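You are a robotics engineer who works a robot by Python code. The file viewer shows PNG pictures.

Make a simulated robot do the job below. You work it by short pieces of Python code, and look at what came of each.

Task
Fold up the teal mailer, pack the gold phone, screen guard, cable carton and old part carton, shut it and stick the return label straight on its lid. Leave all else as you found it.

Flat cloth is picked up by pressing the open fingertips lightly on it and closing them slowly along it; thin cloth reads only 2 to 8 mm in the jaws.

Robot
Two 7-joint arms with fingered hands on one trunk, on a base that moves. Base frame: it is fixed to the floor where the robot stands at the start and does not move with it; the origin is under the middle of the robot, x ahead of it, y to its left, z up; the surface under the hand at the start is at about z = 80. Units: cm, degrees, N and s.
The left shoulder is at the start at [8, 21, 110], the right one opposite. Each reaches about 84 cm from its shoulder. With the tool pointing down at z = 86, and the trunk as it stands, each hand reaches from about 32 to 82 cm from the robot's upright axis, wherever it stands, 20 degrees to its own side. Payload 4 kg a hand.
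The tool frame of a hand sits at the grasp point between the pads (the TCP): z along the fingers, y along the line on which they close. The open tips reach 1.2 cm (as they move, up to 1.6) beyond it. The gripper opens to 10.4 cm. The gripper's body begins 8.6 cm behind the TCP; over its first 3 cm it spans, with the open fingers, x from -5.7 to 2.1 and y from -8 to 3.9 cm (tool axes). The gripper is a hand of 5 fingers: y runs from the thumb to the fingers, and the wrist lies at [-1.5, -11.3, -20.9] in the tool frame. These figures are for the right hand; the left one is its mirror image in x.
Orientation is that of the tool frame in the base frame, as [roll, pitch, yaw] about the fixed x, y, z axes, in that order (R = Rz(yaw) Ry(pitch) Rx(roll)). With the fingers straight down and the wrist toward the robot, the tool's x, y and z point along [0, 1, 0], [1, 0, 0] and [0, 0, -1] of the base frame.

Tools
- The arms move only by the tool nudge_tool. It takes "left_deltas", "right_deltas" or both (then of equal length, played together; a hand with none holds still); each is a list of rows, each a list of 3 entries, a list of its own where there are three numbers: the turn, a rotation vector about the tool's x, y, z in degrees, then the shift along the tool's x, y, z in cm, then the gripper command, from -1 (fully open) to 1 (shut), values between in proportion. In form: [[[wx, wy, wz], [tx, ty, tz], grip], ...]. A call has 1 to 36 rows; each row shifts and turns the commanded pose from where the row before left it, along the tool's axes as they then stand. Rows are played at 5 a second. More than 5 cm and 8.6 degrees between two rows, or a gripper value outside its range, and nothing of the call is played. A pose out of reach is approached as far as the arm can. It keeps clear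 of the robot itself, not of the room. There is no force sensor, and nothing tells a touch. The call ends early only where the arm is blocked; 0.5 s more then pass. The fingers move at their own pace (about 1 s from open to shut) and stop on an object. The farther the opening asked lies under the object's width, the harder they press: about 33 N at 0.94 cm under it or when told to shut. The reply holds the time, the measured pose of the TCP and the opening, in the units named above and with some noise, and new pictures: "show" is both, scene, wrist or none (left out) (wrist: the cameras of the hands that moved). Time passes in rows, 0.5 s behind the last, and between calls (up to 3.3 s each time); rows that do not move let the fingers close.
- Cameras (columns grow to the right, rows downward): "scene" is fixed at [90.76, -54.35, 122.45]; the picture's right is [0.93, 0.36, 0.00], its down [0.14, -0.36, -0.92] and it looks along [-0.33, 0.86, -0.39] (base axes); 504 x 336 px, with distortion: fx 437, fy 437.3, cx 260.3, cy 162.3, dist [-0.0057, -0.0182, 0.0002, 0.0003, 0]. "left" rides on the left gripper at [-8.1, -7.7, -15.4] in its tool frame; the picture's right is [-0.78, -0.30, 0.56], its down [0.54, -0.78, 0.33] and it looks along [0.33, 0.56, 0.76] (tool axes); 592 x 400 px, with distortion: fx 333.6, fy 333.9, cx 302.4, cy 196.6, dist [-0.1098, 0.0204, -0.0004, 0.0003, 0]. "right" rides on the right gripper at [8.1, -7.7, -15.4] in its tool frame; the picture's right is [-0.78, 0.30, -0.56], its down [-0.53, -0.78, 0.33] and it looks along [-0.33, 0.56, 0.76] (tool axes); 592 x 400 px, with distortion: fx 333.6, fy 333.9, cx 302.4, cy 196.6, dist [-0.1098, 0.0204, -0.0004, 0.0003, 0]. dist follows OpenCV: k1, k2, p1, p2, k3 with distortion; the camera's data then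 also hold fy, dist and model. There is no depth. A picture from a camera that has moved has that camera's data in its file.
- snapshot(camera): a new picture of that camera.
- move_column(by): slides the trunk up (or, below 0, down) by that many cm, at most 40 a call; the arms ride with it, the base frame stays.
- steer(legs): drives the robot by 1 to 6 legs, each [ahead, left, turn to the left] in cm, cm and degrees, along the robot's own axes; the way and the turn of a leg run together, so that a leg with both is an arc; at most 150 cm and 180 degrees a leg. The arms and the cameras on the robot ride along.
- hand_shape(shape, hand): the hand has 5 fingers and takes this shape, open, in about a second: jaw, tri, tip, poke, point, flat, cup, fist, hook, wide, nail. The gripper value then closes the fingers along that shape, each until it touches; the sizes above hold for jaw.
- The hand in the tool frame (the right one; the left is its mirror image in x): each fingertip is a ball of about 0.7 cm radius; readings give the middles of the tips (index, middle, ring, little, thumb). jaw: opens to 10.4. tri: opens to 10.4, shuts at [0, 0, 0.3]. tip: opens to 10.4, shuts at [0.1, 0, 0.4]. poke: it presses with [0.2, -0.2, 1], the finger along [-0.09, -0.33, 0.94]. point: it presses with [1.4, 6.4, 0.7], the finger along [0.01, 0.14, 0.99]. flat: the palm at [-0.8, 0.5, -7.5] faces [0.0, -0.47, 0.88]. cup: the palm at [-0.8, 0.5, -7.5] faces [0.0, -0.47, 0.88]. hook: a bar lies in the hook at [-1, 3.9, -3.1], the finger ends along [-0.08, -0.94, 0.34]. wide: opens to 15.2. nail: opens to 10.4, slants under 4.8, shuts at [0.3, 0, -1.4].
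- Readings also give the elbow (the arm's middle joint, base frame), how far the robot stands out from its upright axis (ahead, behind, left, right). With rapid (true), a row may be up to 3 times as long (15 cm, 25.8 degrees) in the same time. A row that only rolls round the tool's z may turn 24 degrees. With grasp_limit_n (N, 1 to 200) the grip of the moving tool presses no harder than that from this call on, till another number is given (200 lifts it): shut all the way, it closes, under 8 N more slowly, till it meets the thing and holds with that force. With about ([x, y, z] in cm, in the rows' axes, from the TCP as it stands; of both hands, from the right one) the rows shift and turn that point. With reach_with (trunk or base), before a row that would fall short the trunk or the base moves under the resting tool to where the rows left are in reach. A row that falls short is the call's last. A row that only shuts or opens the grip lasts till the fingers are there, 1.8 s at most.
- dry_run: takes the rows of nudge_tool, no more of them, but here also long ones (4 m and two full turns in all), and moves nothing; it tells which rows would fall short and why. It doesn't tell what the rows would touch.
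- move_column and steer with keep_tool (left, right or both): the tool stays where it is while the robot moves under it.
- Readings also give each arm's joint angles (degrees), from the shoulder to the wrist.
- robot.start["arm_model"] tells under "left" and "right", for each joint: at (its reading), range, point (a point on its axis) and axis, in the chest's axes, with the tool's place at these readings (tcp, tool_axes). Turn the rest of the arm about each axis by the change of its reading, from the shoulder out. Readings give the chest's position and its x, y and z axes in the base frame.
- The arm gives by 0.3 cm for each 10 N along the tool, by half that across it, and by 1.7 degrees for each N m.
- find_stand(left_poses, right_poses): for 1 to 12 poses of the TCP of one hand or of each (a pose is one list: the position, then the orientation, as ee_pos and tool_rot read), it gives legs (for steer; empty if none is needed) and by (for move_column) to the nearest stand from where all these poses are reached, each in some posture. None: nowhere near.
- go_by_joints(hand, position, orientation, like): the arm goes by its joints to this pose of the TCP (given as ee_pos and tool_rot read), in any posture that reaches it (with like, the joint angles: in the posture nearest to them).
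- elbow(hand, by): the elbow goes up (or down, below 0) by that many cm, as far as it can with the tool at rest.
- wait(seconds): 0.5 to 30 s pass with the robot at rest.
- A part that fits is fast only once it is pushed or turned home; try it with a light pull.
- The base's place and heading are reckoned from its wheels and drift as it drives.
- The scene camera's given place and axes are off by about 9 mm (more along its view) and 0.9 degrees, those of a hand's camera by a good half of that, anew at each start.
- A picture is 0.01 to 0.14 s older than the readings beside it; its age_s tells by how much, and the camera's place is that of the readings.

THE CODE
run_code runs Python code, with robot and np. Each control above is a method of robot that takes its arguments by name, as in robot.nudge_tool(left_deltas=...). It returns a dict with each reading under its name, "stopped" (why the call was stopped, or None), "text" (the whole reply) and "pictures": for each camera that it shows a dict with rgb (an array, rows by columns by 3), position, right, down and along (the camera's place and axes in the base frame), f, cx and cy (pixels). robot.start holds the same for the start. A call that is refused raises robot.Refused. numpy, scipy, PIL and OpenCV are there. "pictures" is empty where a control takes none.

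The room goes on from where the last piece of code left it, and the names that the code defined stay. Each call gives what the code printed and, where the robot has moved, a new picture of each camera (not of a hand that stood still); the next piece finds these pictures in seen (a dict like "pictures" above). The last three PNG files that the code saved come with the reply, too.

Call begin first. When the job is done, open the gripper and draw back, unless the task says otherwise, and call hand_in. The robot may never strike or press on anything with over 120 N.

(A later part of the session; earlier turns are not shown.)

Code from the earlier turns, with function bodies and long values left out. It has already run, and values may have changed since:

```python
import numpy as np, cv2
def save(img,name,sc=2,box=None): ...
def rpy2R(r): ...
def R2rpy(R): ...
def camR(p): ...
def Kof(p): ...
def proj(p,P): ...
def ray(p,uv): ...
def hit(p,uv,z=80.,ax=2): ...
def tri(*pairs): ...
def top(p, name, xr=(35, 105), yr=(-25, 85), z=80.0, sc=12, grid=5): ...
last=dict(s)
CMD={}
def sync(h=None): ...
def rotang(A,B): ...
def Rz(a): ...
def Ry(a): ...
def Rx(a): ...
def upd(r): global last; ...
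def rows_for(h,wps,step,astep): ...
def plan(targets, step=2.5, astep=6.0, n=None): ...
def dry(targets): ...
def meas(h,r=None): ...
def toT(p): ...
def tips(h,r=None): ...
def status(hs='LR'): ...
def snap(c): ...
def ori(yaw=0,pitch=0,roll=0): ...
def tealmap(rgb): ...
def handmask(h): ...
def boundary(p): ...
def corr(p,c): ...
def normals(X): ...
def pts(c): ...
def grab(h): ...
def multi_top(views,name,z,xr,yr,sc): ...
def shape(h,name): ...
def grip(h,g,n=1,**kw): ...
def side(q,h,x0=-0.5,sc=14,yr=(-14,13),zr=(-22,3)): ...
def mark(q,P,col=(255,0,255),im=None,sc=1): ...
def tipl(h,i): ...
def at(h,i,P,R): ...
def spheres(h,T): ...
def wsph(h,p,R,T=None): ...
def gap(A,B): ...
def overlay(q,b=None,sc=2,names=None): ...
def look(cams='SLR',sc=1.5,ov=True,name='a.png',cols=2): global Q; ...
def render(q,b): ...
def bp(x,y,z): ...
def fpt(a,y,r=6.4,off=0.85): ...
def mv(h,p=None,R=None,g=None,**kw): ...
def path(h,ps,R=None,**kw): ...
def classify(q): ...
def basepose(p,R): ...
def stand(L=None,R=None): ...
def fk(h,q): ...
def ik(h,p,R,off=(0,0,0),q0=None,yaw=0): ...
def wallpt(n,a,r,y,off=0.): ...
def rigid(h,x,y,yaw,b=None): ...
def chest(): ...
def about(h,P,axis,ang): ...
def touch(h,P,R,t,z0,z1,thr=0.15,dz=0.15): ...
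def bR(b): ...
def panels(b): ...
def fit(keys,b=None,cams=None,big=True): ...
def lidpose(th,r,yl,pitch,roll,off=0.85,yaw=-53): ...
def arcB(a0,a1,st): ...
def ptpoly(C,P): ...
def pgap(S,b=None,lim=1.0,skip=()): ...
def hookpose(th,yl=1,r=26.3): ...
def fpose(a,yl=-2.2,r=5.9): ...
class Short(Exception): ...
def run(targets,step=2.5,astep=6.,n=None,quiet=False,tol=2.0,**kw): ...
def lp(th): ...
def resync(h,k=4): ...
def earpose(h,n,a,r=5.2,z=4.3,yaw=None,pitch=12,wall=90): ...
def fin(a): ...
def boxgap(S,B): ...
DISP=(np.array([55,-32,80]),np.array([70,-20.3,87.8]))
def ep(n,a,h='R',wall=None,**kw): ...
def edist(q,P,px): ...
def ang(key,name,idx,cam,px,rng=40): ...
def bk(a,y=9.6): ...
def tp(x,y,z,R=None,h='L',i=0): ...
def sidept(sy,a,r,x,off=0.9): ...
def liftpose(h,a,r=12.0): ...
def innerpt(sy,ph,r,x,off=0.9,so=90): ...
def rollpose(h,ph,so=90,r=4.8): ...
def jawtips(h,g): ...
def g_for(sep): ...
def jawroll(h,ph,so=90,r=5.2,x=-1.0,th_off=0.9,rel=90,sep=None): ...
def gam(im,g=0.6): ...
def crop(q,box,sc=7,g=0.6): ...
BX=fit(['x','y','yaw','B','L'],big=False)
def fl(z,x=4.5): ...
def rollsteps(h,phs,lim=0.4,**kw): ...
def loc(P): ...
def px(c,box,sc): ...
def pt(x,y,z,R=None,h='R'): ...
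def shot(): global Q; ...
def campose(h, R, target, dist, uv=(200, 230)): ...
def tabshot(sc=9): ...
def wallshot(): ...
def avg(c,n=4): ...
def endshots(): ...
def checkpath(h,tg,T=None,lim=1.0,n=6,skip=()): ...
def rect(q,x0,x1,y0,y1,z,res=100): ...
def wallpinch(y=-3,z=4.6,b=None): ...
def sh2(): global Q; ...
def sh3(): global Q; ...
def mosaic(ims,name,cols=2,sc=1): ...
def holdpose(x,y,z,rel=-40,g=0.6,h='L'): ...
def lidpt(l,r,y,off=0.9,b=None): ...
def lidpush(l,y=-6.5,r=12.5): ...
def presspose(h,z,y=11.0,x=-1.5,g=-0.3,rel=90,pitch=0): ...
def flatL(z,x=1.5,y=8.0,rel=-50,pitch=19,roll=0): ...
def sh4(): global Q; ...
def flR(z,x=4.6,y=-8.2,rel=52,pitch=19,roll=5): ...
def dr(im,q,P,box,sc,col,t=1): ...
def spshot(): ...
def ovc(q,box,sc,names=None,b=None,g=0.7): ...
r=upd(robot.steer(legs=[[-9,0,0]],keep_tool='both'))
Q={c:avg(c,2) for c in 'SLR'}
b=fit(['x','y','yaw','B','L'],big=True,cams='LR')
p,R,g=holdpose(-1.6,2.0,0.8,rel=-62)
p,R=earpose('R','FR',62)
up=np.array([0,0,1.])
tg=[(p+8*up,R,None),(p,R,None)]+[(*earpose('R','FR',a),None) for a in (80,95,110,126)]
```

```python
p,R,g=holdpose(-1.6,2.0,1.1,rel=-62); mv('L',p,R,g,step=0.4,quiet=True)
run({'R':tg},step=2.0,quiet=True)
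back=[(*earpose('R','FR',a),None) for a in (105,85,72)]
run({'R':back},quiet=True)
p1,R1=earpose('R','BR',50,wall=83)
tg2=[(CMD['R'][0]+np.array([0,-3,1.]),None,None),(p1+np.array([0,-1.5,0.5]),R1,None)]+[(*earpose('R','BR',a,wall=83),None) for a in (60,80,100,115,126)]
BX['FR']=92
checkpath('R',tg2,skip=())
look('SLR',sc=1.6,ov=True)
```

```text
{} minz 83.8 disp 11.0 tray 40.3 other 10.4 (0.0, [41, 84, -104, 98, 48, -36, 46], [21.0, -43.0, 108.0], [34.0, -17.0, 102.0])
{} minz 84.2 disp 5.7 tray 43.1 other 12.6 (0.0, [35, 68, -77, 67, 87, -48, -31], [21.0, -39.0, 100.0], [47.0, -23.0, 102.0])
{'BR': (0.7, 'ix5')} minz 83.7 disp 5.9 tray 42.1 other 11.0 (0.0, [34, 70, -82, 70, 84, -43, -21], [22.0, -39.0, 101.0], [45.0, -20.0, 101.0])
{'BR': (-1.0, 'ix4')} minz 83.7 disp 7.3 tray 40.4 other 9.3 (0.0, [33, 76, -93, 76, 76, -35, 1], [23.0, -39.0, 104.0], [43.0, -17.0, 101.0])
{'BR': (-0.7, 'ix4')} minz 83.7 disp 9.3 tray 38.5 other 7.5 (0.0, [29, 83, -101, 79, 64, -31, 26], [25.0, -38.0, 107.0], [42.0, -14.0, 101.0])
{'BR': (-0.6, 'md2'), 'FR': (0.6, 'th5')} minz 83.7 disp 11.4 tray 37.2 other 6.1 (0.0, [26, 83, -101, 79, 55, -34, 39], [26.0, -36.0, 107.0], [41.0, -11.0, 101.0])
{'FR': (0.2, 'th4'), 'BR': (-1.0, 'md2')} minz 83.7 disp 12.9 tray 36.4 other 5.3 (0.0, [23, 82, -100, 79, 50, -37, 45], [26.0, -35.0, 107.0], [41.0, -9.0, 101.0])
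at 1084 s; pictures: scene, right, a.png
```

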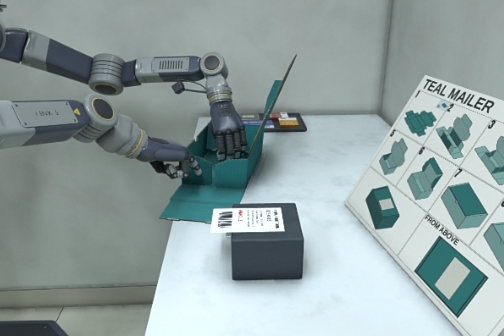

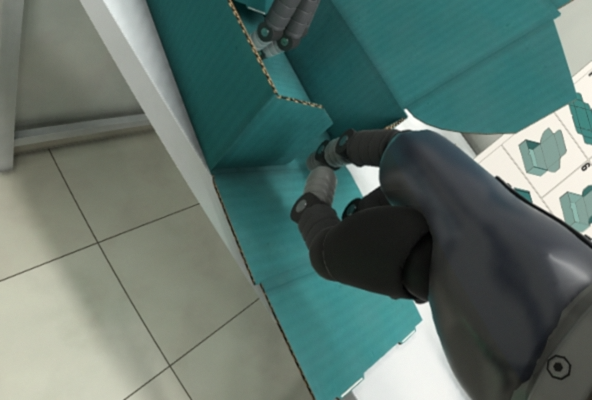

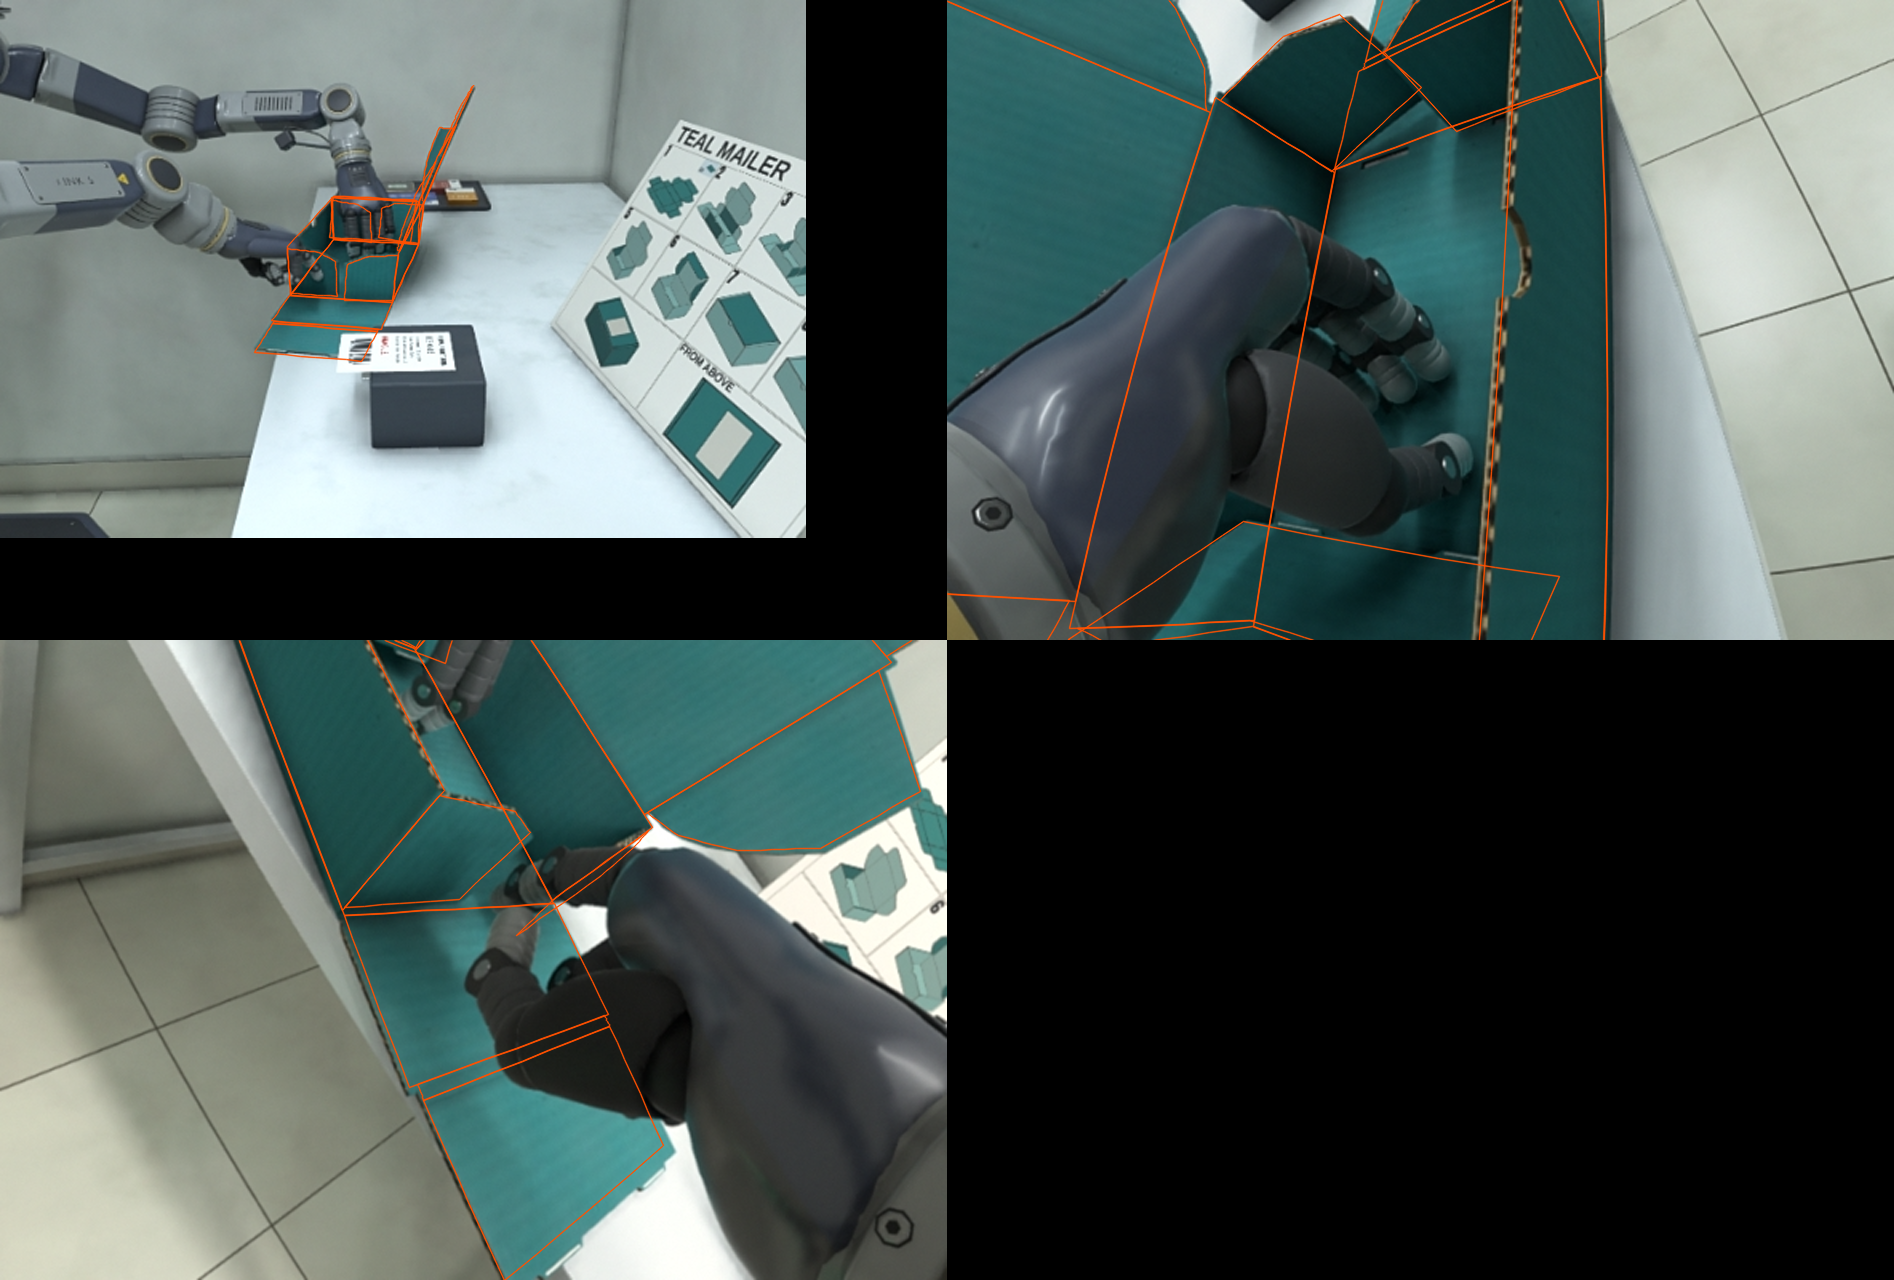

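```python
run({'R':tg2},step=2.0,quiet=True)
print(np.round(meas('R')[0]-CMD['R'][0],2))
run({'R':[(*earpose('R','BR',a,wall=83),None) for a in (105,85,70)]},quiet=True)
BX['BR']=92
p,R=liftpose('R',-12); print(p,loc(p+R@tipl('R',0)))
Q={c:grab(c) for c in 'SLR'}
mosaic([ovc(Q['L'],(150,0,400,130),4,['BR','FR']),ovc(Q['R'],(180,60,430,230),4,['BR','FR'])],'a.png')
for a in (-12,-4,3,18,40,70,90):
    p,R=liftpose('R',a); S=wsph('R',p,R); print(a,np.round(p+R@tipl('R',0),1),ik('R',p,R),pgap(S,{**BX,'SR':max(a,-2)}),boxgap(S,DISP),boxgap(S,(np.array([46.8,-45,70]),np.array([108,60,80]))))
```

```text
[ 0.05 -0.06 -0.09]
Traceback (most recent call last):
  File "code183", line 5, in <module>
    p,R=liftpose('R',-12); print(p,loc(p+R@tipl('R',0)))
    ^^^
ValueError: too many values to unpack (expected 2)
at 1090 s; pictures: scene, right
```

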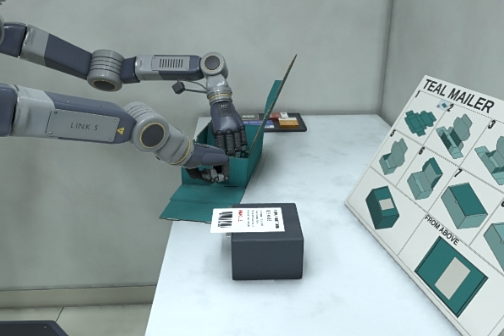

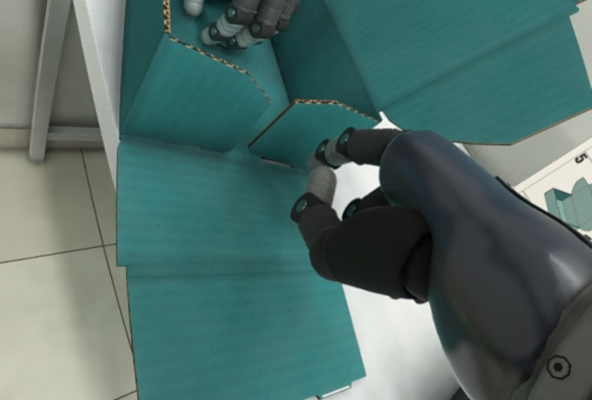

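```python
Q={c:avg(c,3) for c in 'SLR'}
BX['BR']=100
im=gam(rect(Q['R'],-9,9,-29,-9,0.25,res=45),0.8).copy()
for y in range(-28,-9): 
    u=int((-9-y)*45); cv2.line(im,(u,0),(u,15),(255,0,0),1); cv2.putText(im,str(y),(u-10,28),0,0.4,(255,0,0))
mosaic([ovc(Q['L'],(150,0,400,130),3.8,['BR','FR']),ovc(Q['R'],(130,0,400,190),3.5,['BR','FR']),im],'a.png')
TAB=(np.array([46.8,-45,76.]),np.array([108,60,80.]))
for a in (-12,-4,3,18,40,70,90):
    p,R,_=liftpose('R',a); S=wsph('R',p,R); print(a,np.round(p+R@tipl('R',0),1),ik('R',p,R),pgap(S,{**BX,'SR':max(a,-2)}),boxgap(S,DISP),boxgap(S,TAB))
```

```text
-12 [45.9 -7.9 76.8] (0.0, [66, 42, -133, 81, 87, 46, -40], [7.0, -41.0, 91.0], [21.0, -20.0, 76.0]) {'IR': (0.3, 'ix3')} (13.1, 'lt2') (0.2, 'ix5')
-4 [45.8 -8.2 78.4] (0.0, [68, 44, -133, 85, 89, 45, -42], [6.0, -42.0, 92.0], [21.0, -20.0, 77.0]) {'IR': (-0.7, 'ix4')} (12.8, 'lt2') (0.3, 'ix5')
3 [45.8 -8.4 79.9] (0.0, [69, 45, -133, 89, 92, 43, -46], [6.0, -42.0, 93.0], [21.0, -20.0, 79.0]) {'IR': (-1.0, 'ix4')} (12.8, 'lt2') (0.3, 'ix5')
18 [47.1 -8.3 83. ] (0.0, [65, 52, -129, 97, 109, 41, -57], [8.0, -44.0, 95.0], [22.0, -20.0, 84.0]) {'IR': (-0.9, 'ix4')} (11.5, 'lt2') (2.3, 'ix5')
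40 [47.5 -6.5 87.2] (0.0, [52, 69, -129, 107, 135, 52, -64], [16.0, -45.0, 103.0], [23.0, -18.0, 90.0]) {'IR': (-1.1, 'ix3')} (11.9, 'lt2') (6.4, 'md2')
70 [48.6 -1.7 91.1] (0.0, [33, 87, -126, 111, 162, 61, -62], [24.0, -39.0, 112.0], [24.0, -13.0, 97.0]) {'IR': (-0.0, 'ix4')} (15.0, 'lt2') (9.7, 'th2')
90 [49.5  2.2 92.2] (1.14, [38, 32, -85, 109, 162, 53, -130], [11.0, -32.0, 87.0], [25.0, -8.0, 98.0]) {'IR': (0.0, 'ix5')} (18.0, 'lt2') (10.7, 'th2')
at 1090 s; pictures: a.png
```

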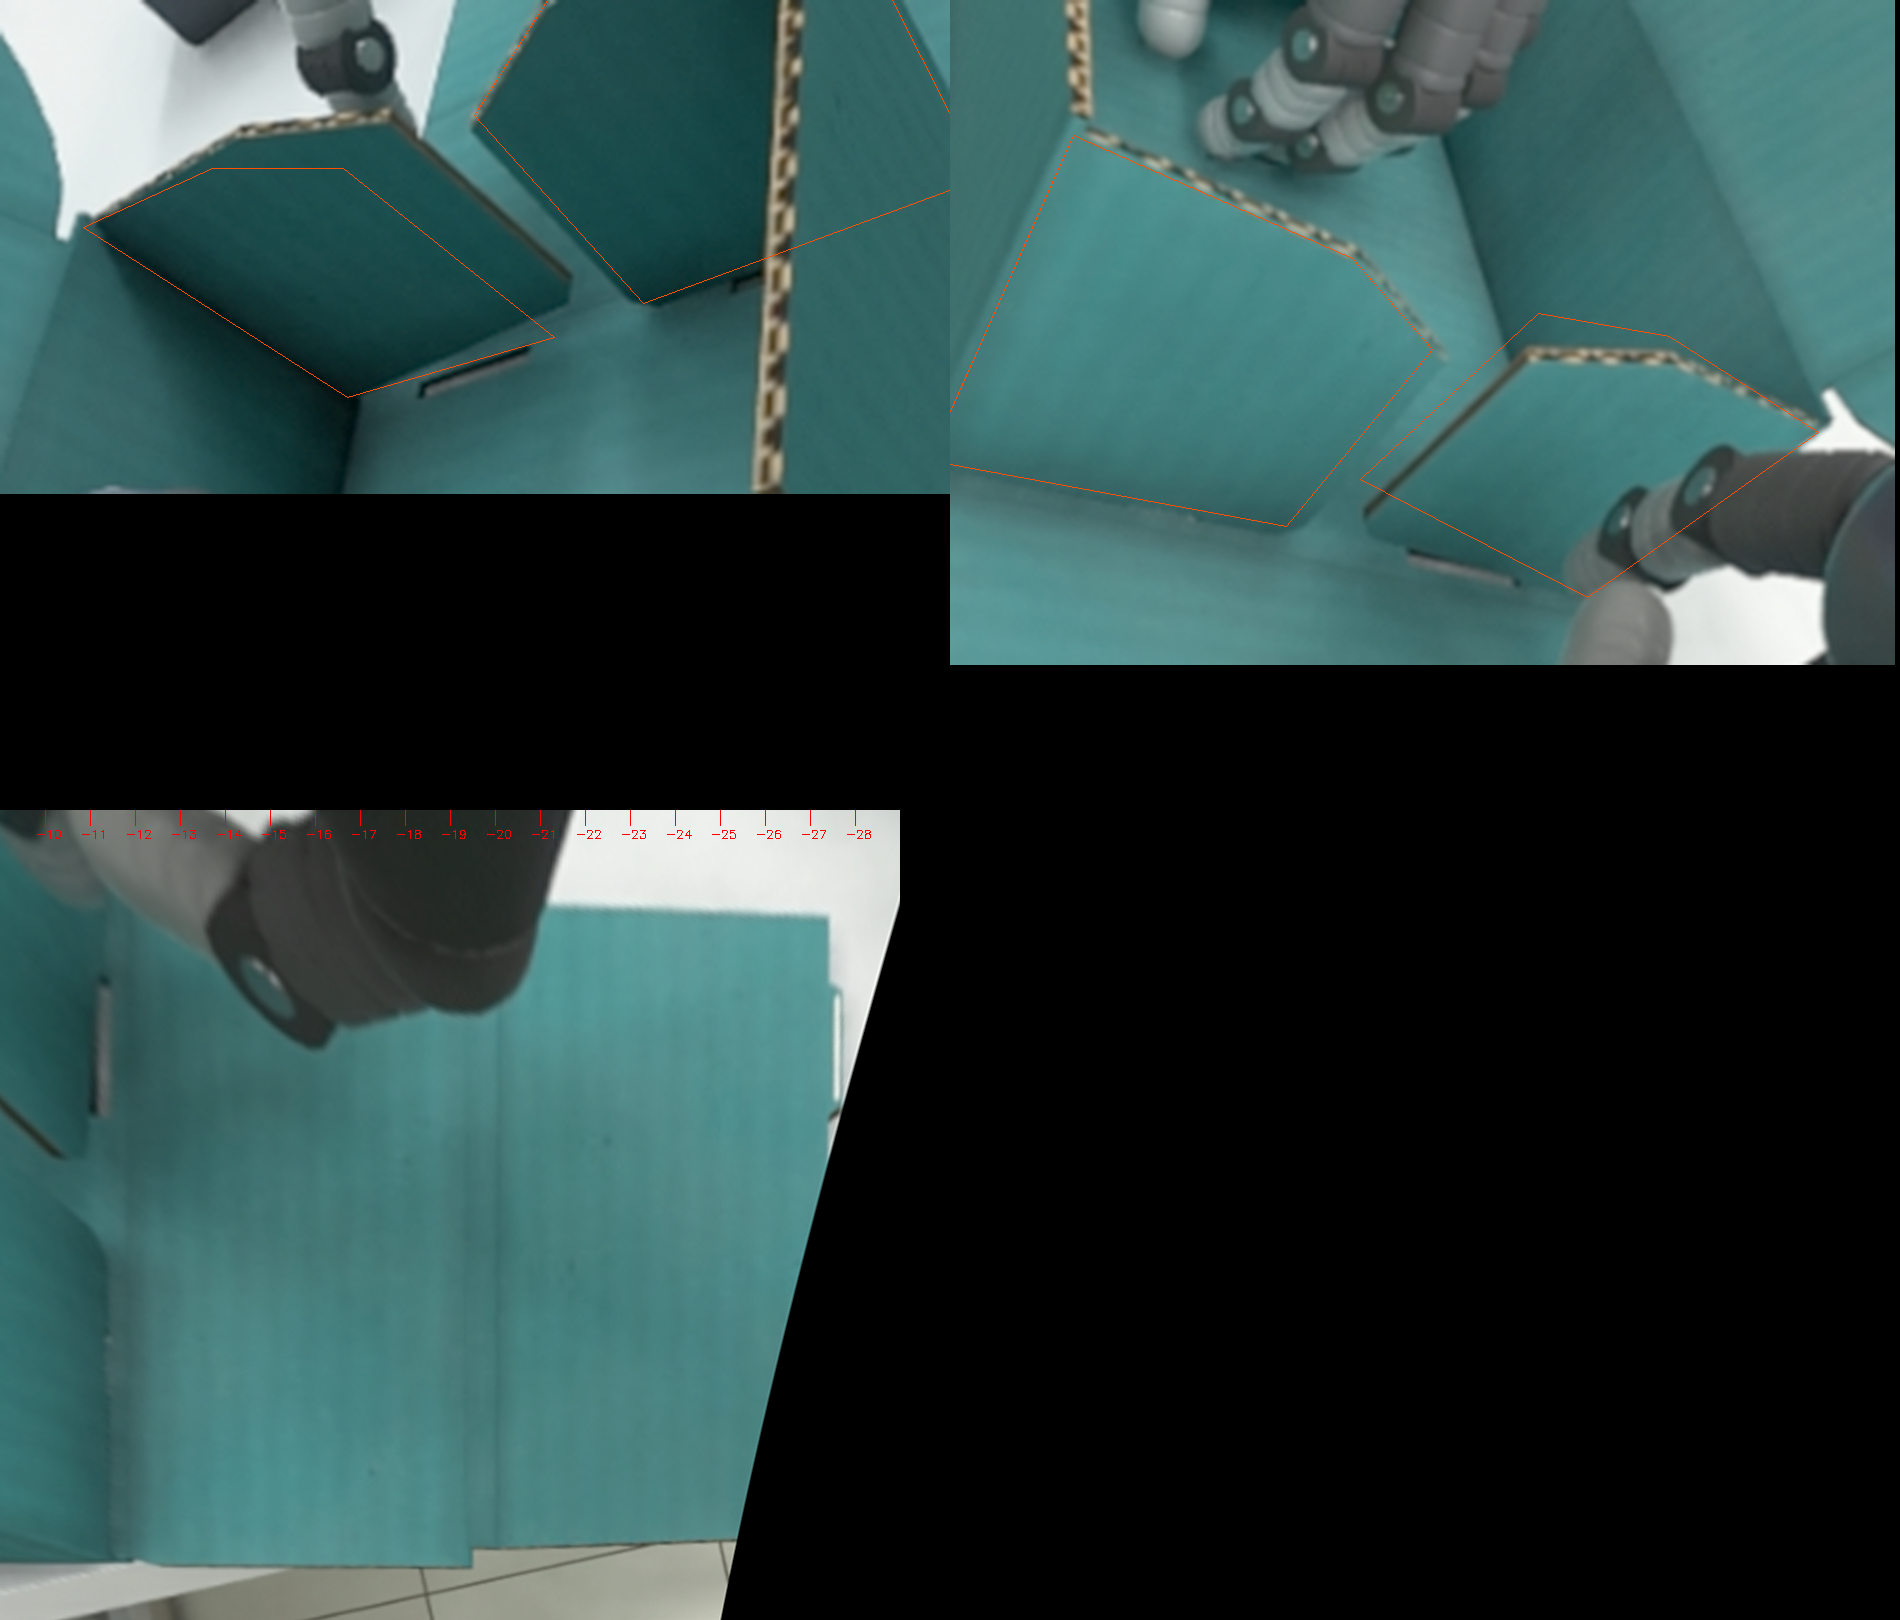

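```python
BX['BR']=90
def lp2(a,yaw,pitch,r=12.0,x=None):
    R=ori(BX['yaw']+yaw,pitch); x=np.interp(a,[-4,3,18],[-5.9,-5.9,-4.6]) if x is None else x
    return (sidept(-1,a,r,x)-R@tipl('R',0),R,None)
def rp2(ph,yaw,pitch,r=4.8,x=-4.2,so=90):
    R=ori(BX['yaw']+yaw,pitch); return (innerpt(-1,ph,r,x,so=so)-R@tipl('R',0),R,None)
q0=[66,42,-133,81,87,46,-40]
for a,yaw,pitch in((-12,32,52),(3,32,51),(18,36,48),(40,42,42),(70,50,32),(90,55,28)):
    p,R,_=lp2(a,yaw,pitch); o=ik('R',p,R,q0=q0); q0=o[1]; S=wsph('R',p,R)
    print(a,o,pgap(S,{**BX,'SR':max(a,-2)}),boxgap(S,DISP),gap(S,wsph('L',*CMD['L'])))
for ph,yaw,pitch in((20,55,26),(50,55,20),(80,55,12),(110,55,5)):
    p,R,_=rp2(ph,yaw,pitch); o=ik('R',p,R,q0=q0); q0=o[1]; S=wsph('R',p,R)
    print(ph,o,pgap(S,{**BX,'SR':90,'PR':ph/2,'IR':ph/2}),boxgap(S,DISP),gap(S,wsph('L',*CMD['L'])))
print(last['right_joint angles'])
```

```text
-12 (0.0, [66, 42, -133, 81, 87, 46, -40], [7.0, -41.0, 91.0], [21.0, -20.0, 76.0]) {'IR': (0.3, 'ix3')} (13.1, 'lt2') (np.float64(21.2), (21, 18))
3 (0.0, [69, 45, -133, 90, 92, 42, -47], [6.0, -43.0, 93.0], [21.0, -20.0, 79.0]) {'IR': (-1.0, 'ix4')} (12.8, 'lt2') (np.float64(20.7), (21, 18))
18 (0.0, [68, 52, -128, 96, 101, 34, -51], [7.0, -44.0, 95.0], [23.0, -22.0, 84.0]) {'IR': (-0.9, 'ix4')} (10.9, 'lt2') (np.float64(19.6), (21, 18))
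40 (0.0, [60, 68, -125, 104, 125, 31, -59], [12.0, -47.0, 103.0], [25.0, -22.0, 91.0]) {'IR': (-1.1, 'ix3')} (10.5, 'lt2') (np.float64(17.7), (21, 18))
70 (0.0, [44, 94, -123, 106, 152, 26, -57], [20.0, -43.0, 116.0], [30.0, -20.0, 100.0]) {'IR': (0.0, 'ix5')} (13.3, 'lt2') (np.float64(14.1), (21, 17))
90 (0.0, [35, 101, -124, 101, 160, 19, -55], [23.0, -40.0, 120.0], [33.0, -17.0, 102.0]) {'IR': (0.0, 'ix5')} (16.0, 'lt4') (np.float64(10.7), (21, 16))
20 (0.0, [28, 109, -128, 99, 162, 18, -47], [24.0, -36.0, 123.0], [34.0, -15.0, 104.0]) {'IR': (0.0, 'ix5')} (17.5, 'lt5') (np.float64(9.2), (21, 9))
50 (0.0, [14, 118, -140, 95, 162, 15, -31], [25.0, -29.0, 128.0], [35.0, -12.0, 106.0]) {'IR': (0.0, 'ix5')} (19.1, 'palm') (np.float64(6.7), (21, 9))
80 (0.6, [6, 119, -145, 88, 162, 5, -24], [25.0, -26.0, 128.0], [38.0, -10.0, 106.0]) {'IR': (0.0, 'ix5')} (20.0, 'palm') (np.float64(4.8), (21, 16))
110 (0.02, [2, 117, -145, 83, 104, -7, 36], [26.0, -24.0, 128.0], [39.0, -7.0, 107.0]) {'PR': (0.7, 'md2'), 'IR': (0.0, 'ix5')} (19.9, 'palm') (np.float64(4.0), (21, 17))
[32.6, 84.7, -107.4, 73.1, 100.5, -22.3, -14.0]
at 1090 s; pictures: none, as the robot has not moved
```

```python
p0,R0,_=lp2(-12,32,52); t=tipl('R',0)
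tipT=p0+R0@t
def tipat(P,R): return (np.array(P,float)-R@tipl('R',0),R,None)
Rm=ori(BX['yaw']+45,30)
tg=[tipat(bp(0,-17,7),CMD['R'][1]),tipat(bp(-9,-21,6),Rm),tipat([40.5,-8.5,82.5],R0),tipat([40.5,-8.5,77],R0),tipat(tipT+[-0.3,0,0],R0)]
checkpath('R',tg)
print(dry({'R':tg}))
print(last['stands out'])
```

```text
{} minz 84.2 disp 7.9 tray 41.7 other 10.6 (0.0, [40, 92, -110, 85, 97, -22, -6], [21.0, -42.0, 114.0], [40.0, -21.0, 104.0])
{} minz 84.2 disp 9.2 tray 44.0 other 13.6 (0.0, [82, 35, -107, 114, 29, -33, 4], [-0.0, -39.0, 89.0], [23.0, -21.0, 95.0])
{} minz 76.9 disp 14.6 tray 46.9 other 19.5 (0.0, [77, 50, -144, 101, 93, 49, -52], [4.0, -45.0, 94.0], [16.0, -20.0, 82.0])
{} minz 71.4 disp 17.8 tray 50.1 other 23.4 (0.0, [76, 44, -145, 88, 84, 51, -42], [3.0, -43.0, 92.0], [16.0, -20.0, 76.0])
{'IR': (0.5, 'ix3')} minz 71.2 disp 13.3 tray 48.7 other 21.3 (0.0, [66, 42, -134, 82, 87, 47, -40], [7.0, -41.0, 91.0], [21.0, -20.0, 76.0])
every row is in reach
right fingertips at the last pose, as now bent (base frame): [[44.8, 11.7, 76.7], [40.1, 3.9, 74.7], [40.7, 2.4, 74.8], [41.3, 1.3, 75.1], [41.6, 9.2, 75.9]]
[72.5, 26.9, 40.6, 45.9]
at 1090 s; pictures: scene
```

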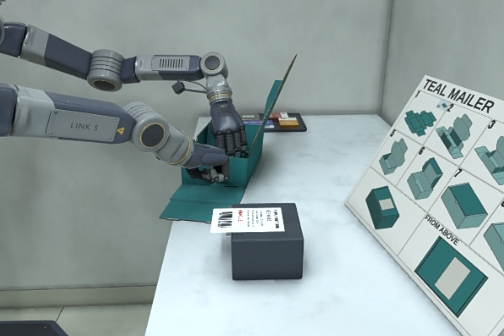

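```python
run({'R':tg},step=3.0)
look('SR',sc=1.6,ov=True)
```

```text
R pos [ 42.48 -10.51  71.6 ] err [ 0.04  0.01 -0.25] aerr 0.1 open 9.59 j [34, -13, -28, 82, 120, -30, -131] elb [-10. -17.  84.]
at 1096 s; pictures: scene, right, a.png
```

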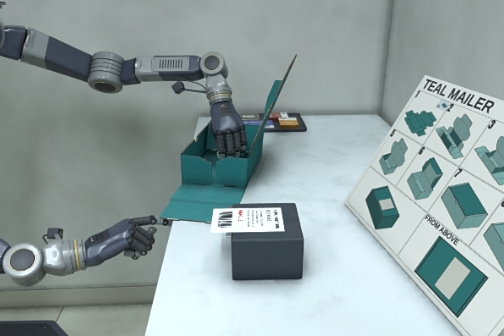

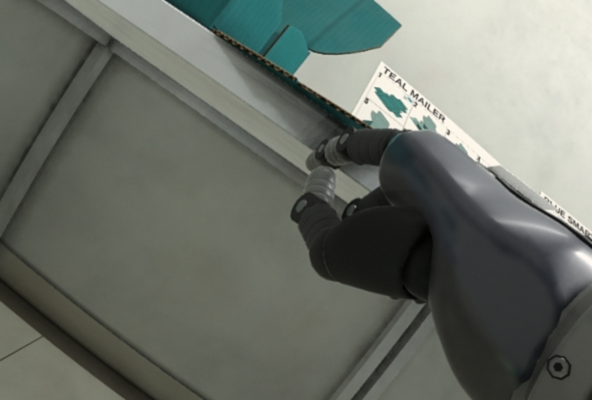

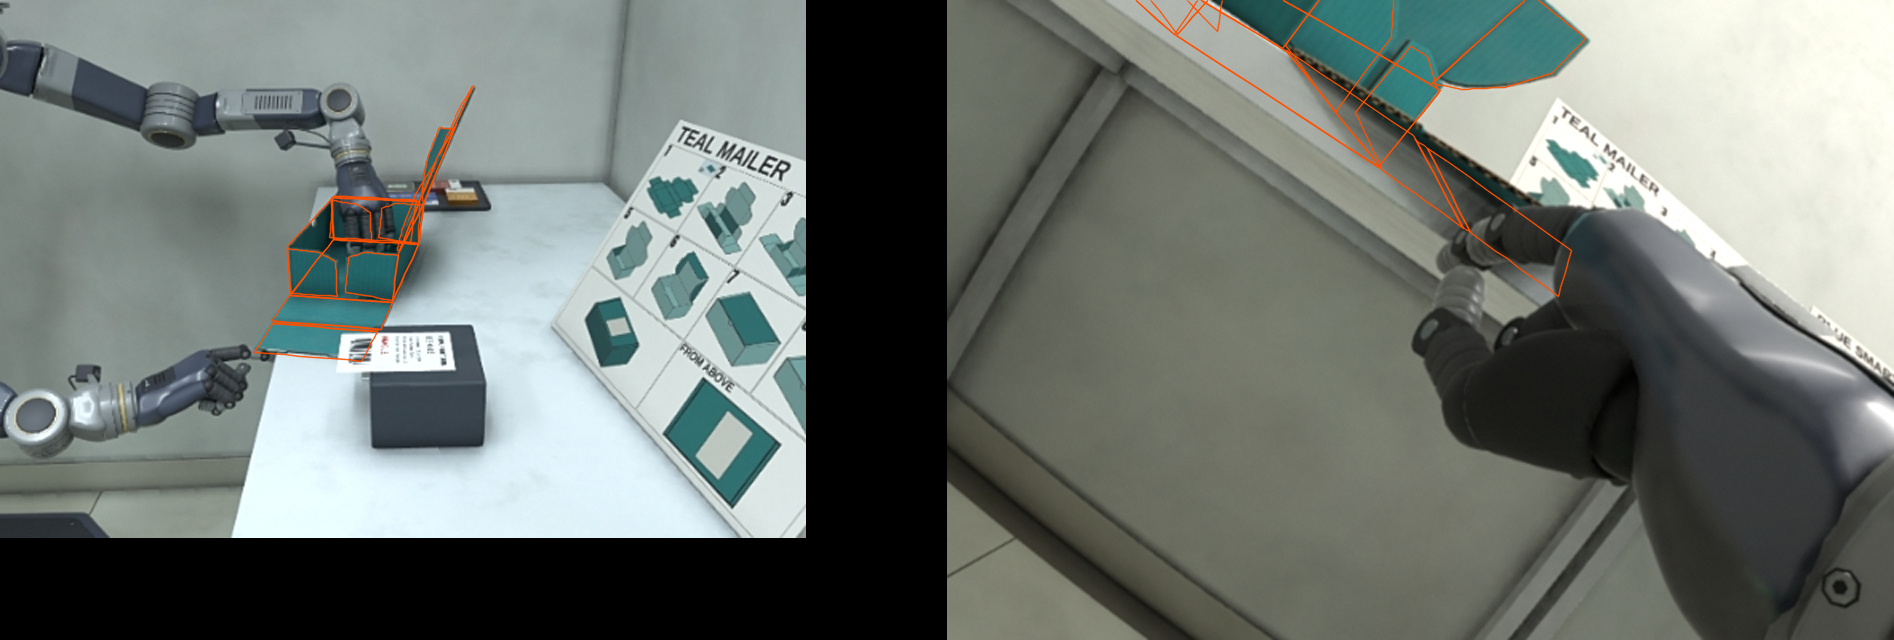

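```python
tg=[lp2(-4,32,52),lp2(3,32,51),lp2(18,33,48),lp2(32,34,45),lp2(45,36,42)]
print(dry({'R':tg+[lp2(70,40,34),lp2(90,42,30)]}))
run({'R':tg},step=1.2)
look('SLR',sc=1.6,ov=False)
b=fit(['SR','IR'],b={**BX,'SR':45}); 
```

```text
every row is in reach
right fingertips at the last pose, as now bent (base frame): [[44.1, 22.5, 92.0], [40.8, 13.9, 93.5], [41.7, 12.6, 93.8], [42.5, 11.7, 94.2], [41.4, 19.5, 92.8]]
R pos [43.96 -9.03 83.78] err [-0.03 -0.07 -0.03] aerr 0.4 open 0.0 j [24, -5, -27, 108, 40, -32, -42] elb [ -6. -20.  83.]
fit 4215 {'SR': 41.6, 'IR': 9.9}
at 1100 s; pictures: scene, right, a.png
```

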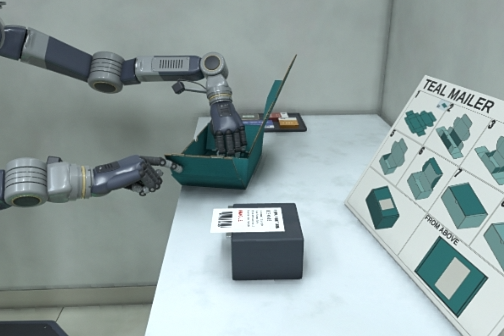

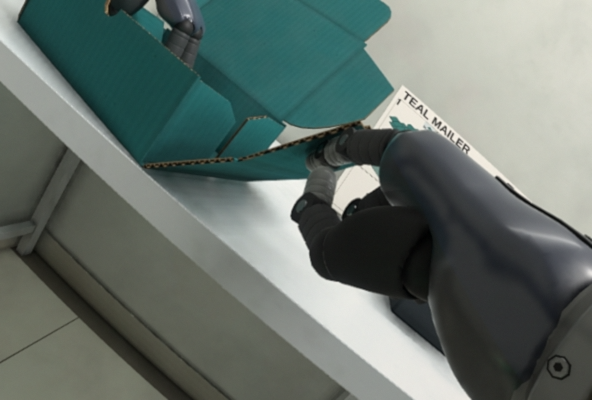

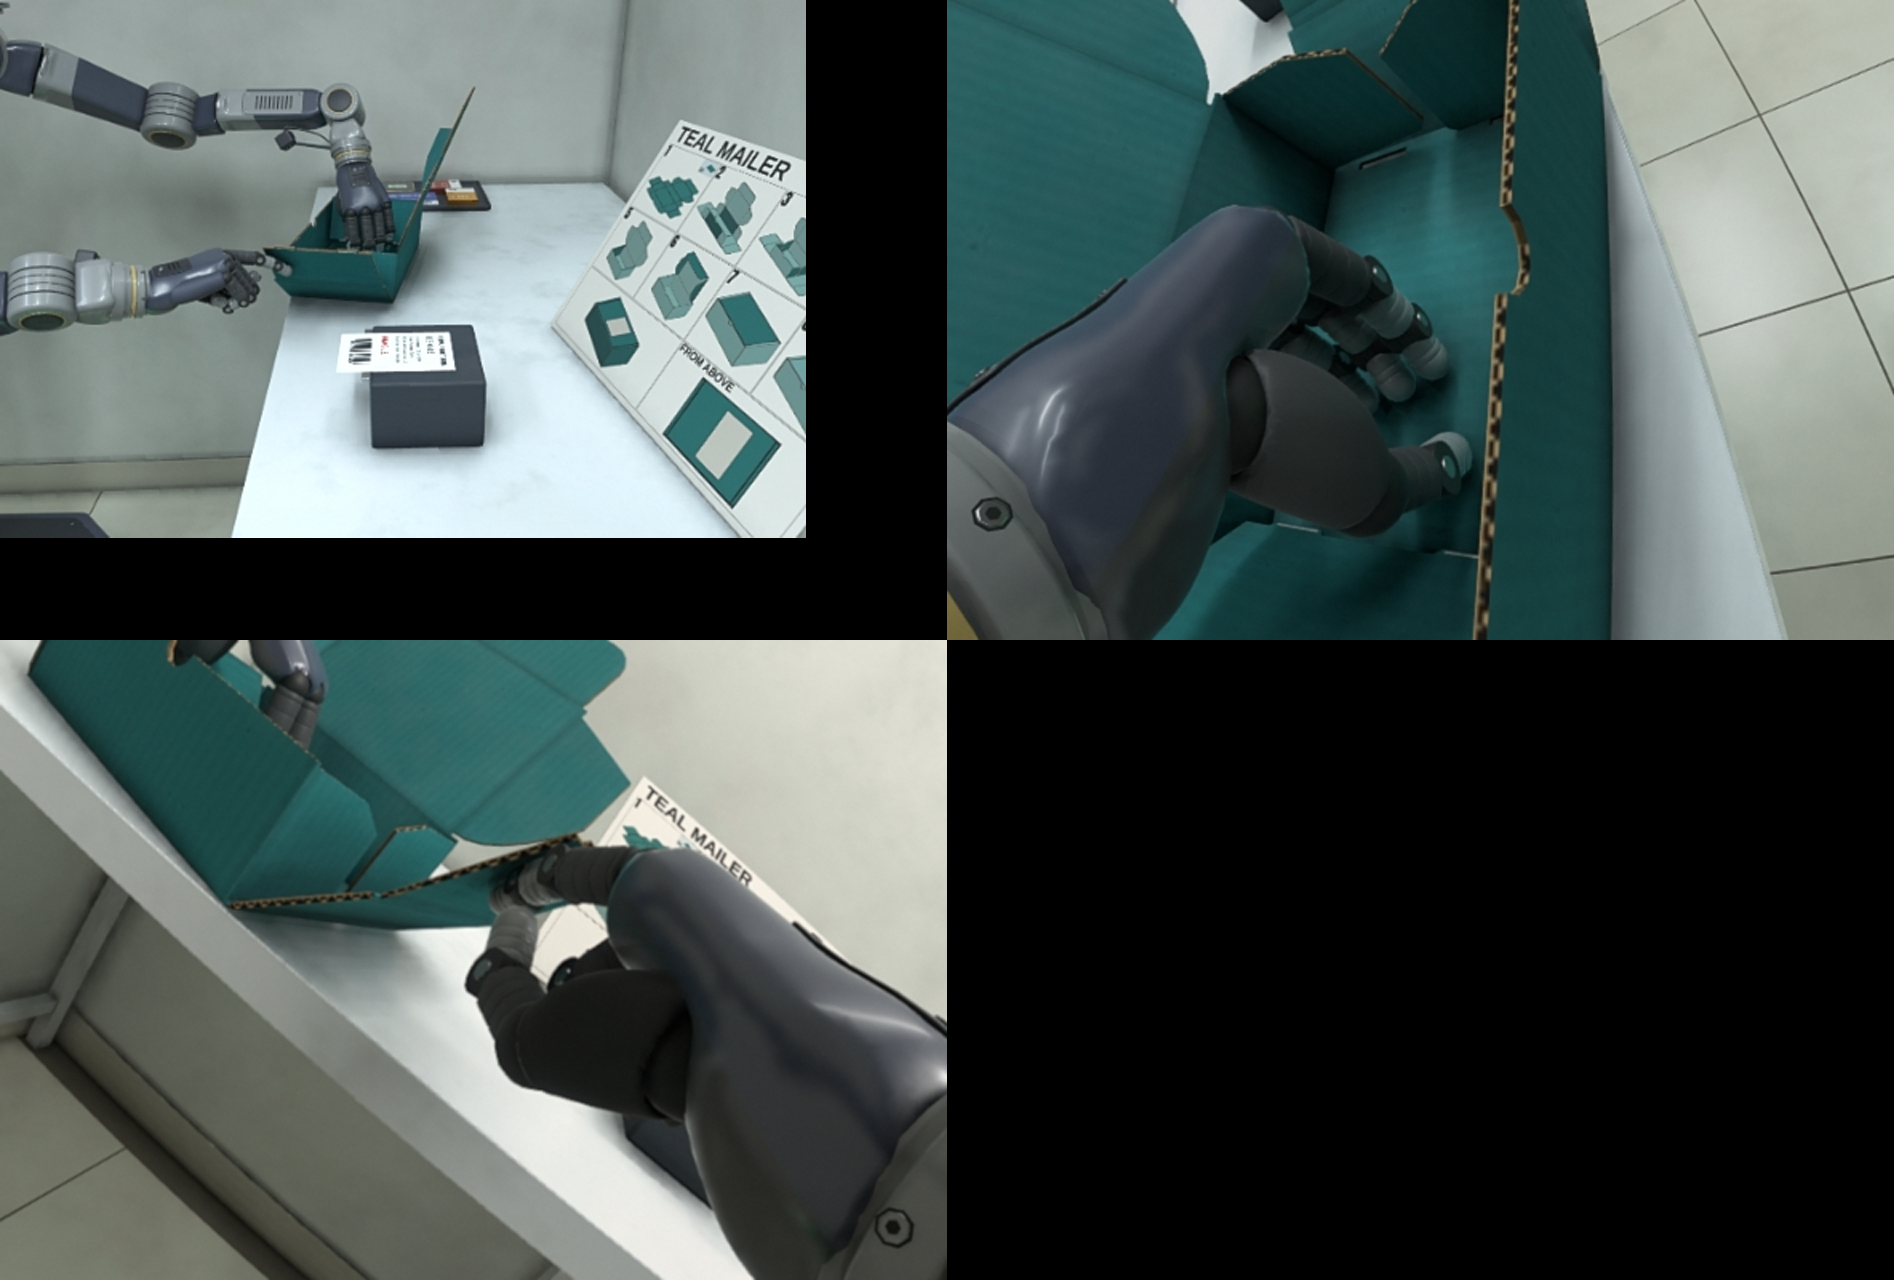

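```python
run({'R':[lp2(58,35,39),lp2(72,34,36),lp2(84,33,33),lp2(94,32,32)]},step=1.2)
Q={c:avg(c,3) for c in 'SLR'}
BX.update(SR=89,PR=8,IR=8)
u=proj(Q['R'],bp(-7.3,-11.3,7.6))[0].astype(int); print(u)
mosaic([crop(Q['R'],(100,0,420,260),3),crop(Q['R'],(u[0]-35,u[1]-35,u[0]+35,u[1]+30),13),crop(Q['L'],(140,0,400,140),3.7),crop(Q['S'],(160,80,290,200),6.5)],'a.png')
```

```text
R pos [45.12 -0.12 88.65] err [ 0.03 -0.   -0.18] aerr 0.5 open 0.0 j [4, 15, -35, 109, -8, -53, 16] elb [  4. -23.  83.]
[253 209]
at 1102 s; pictures: scene, right, a.png
```

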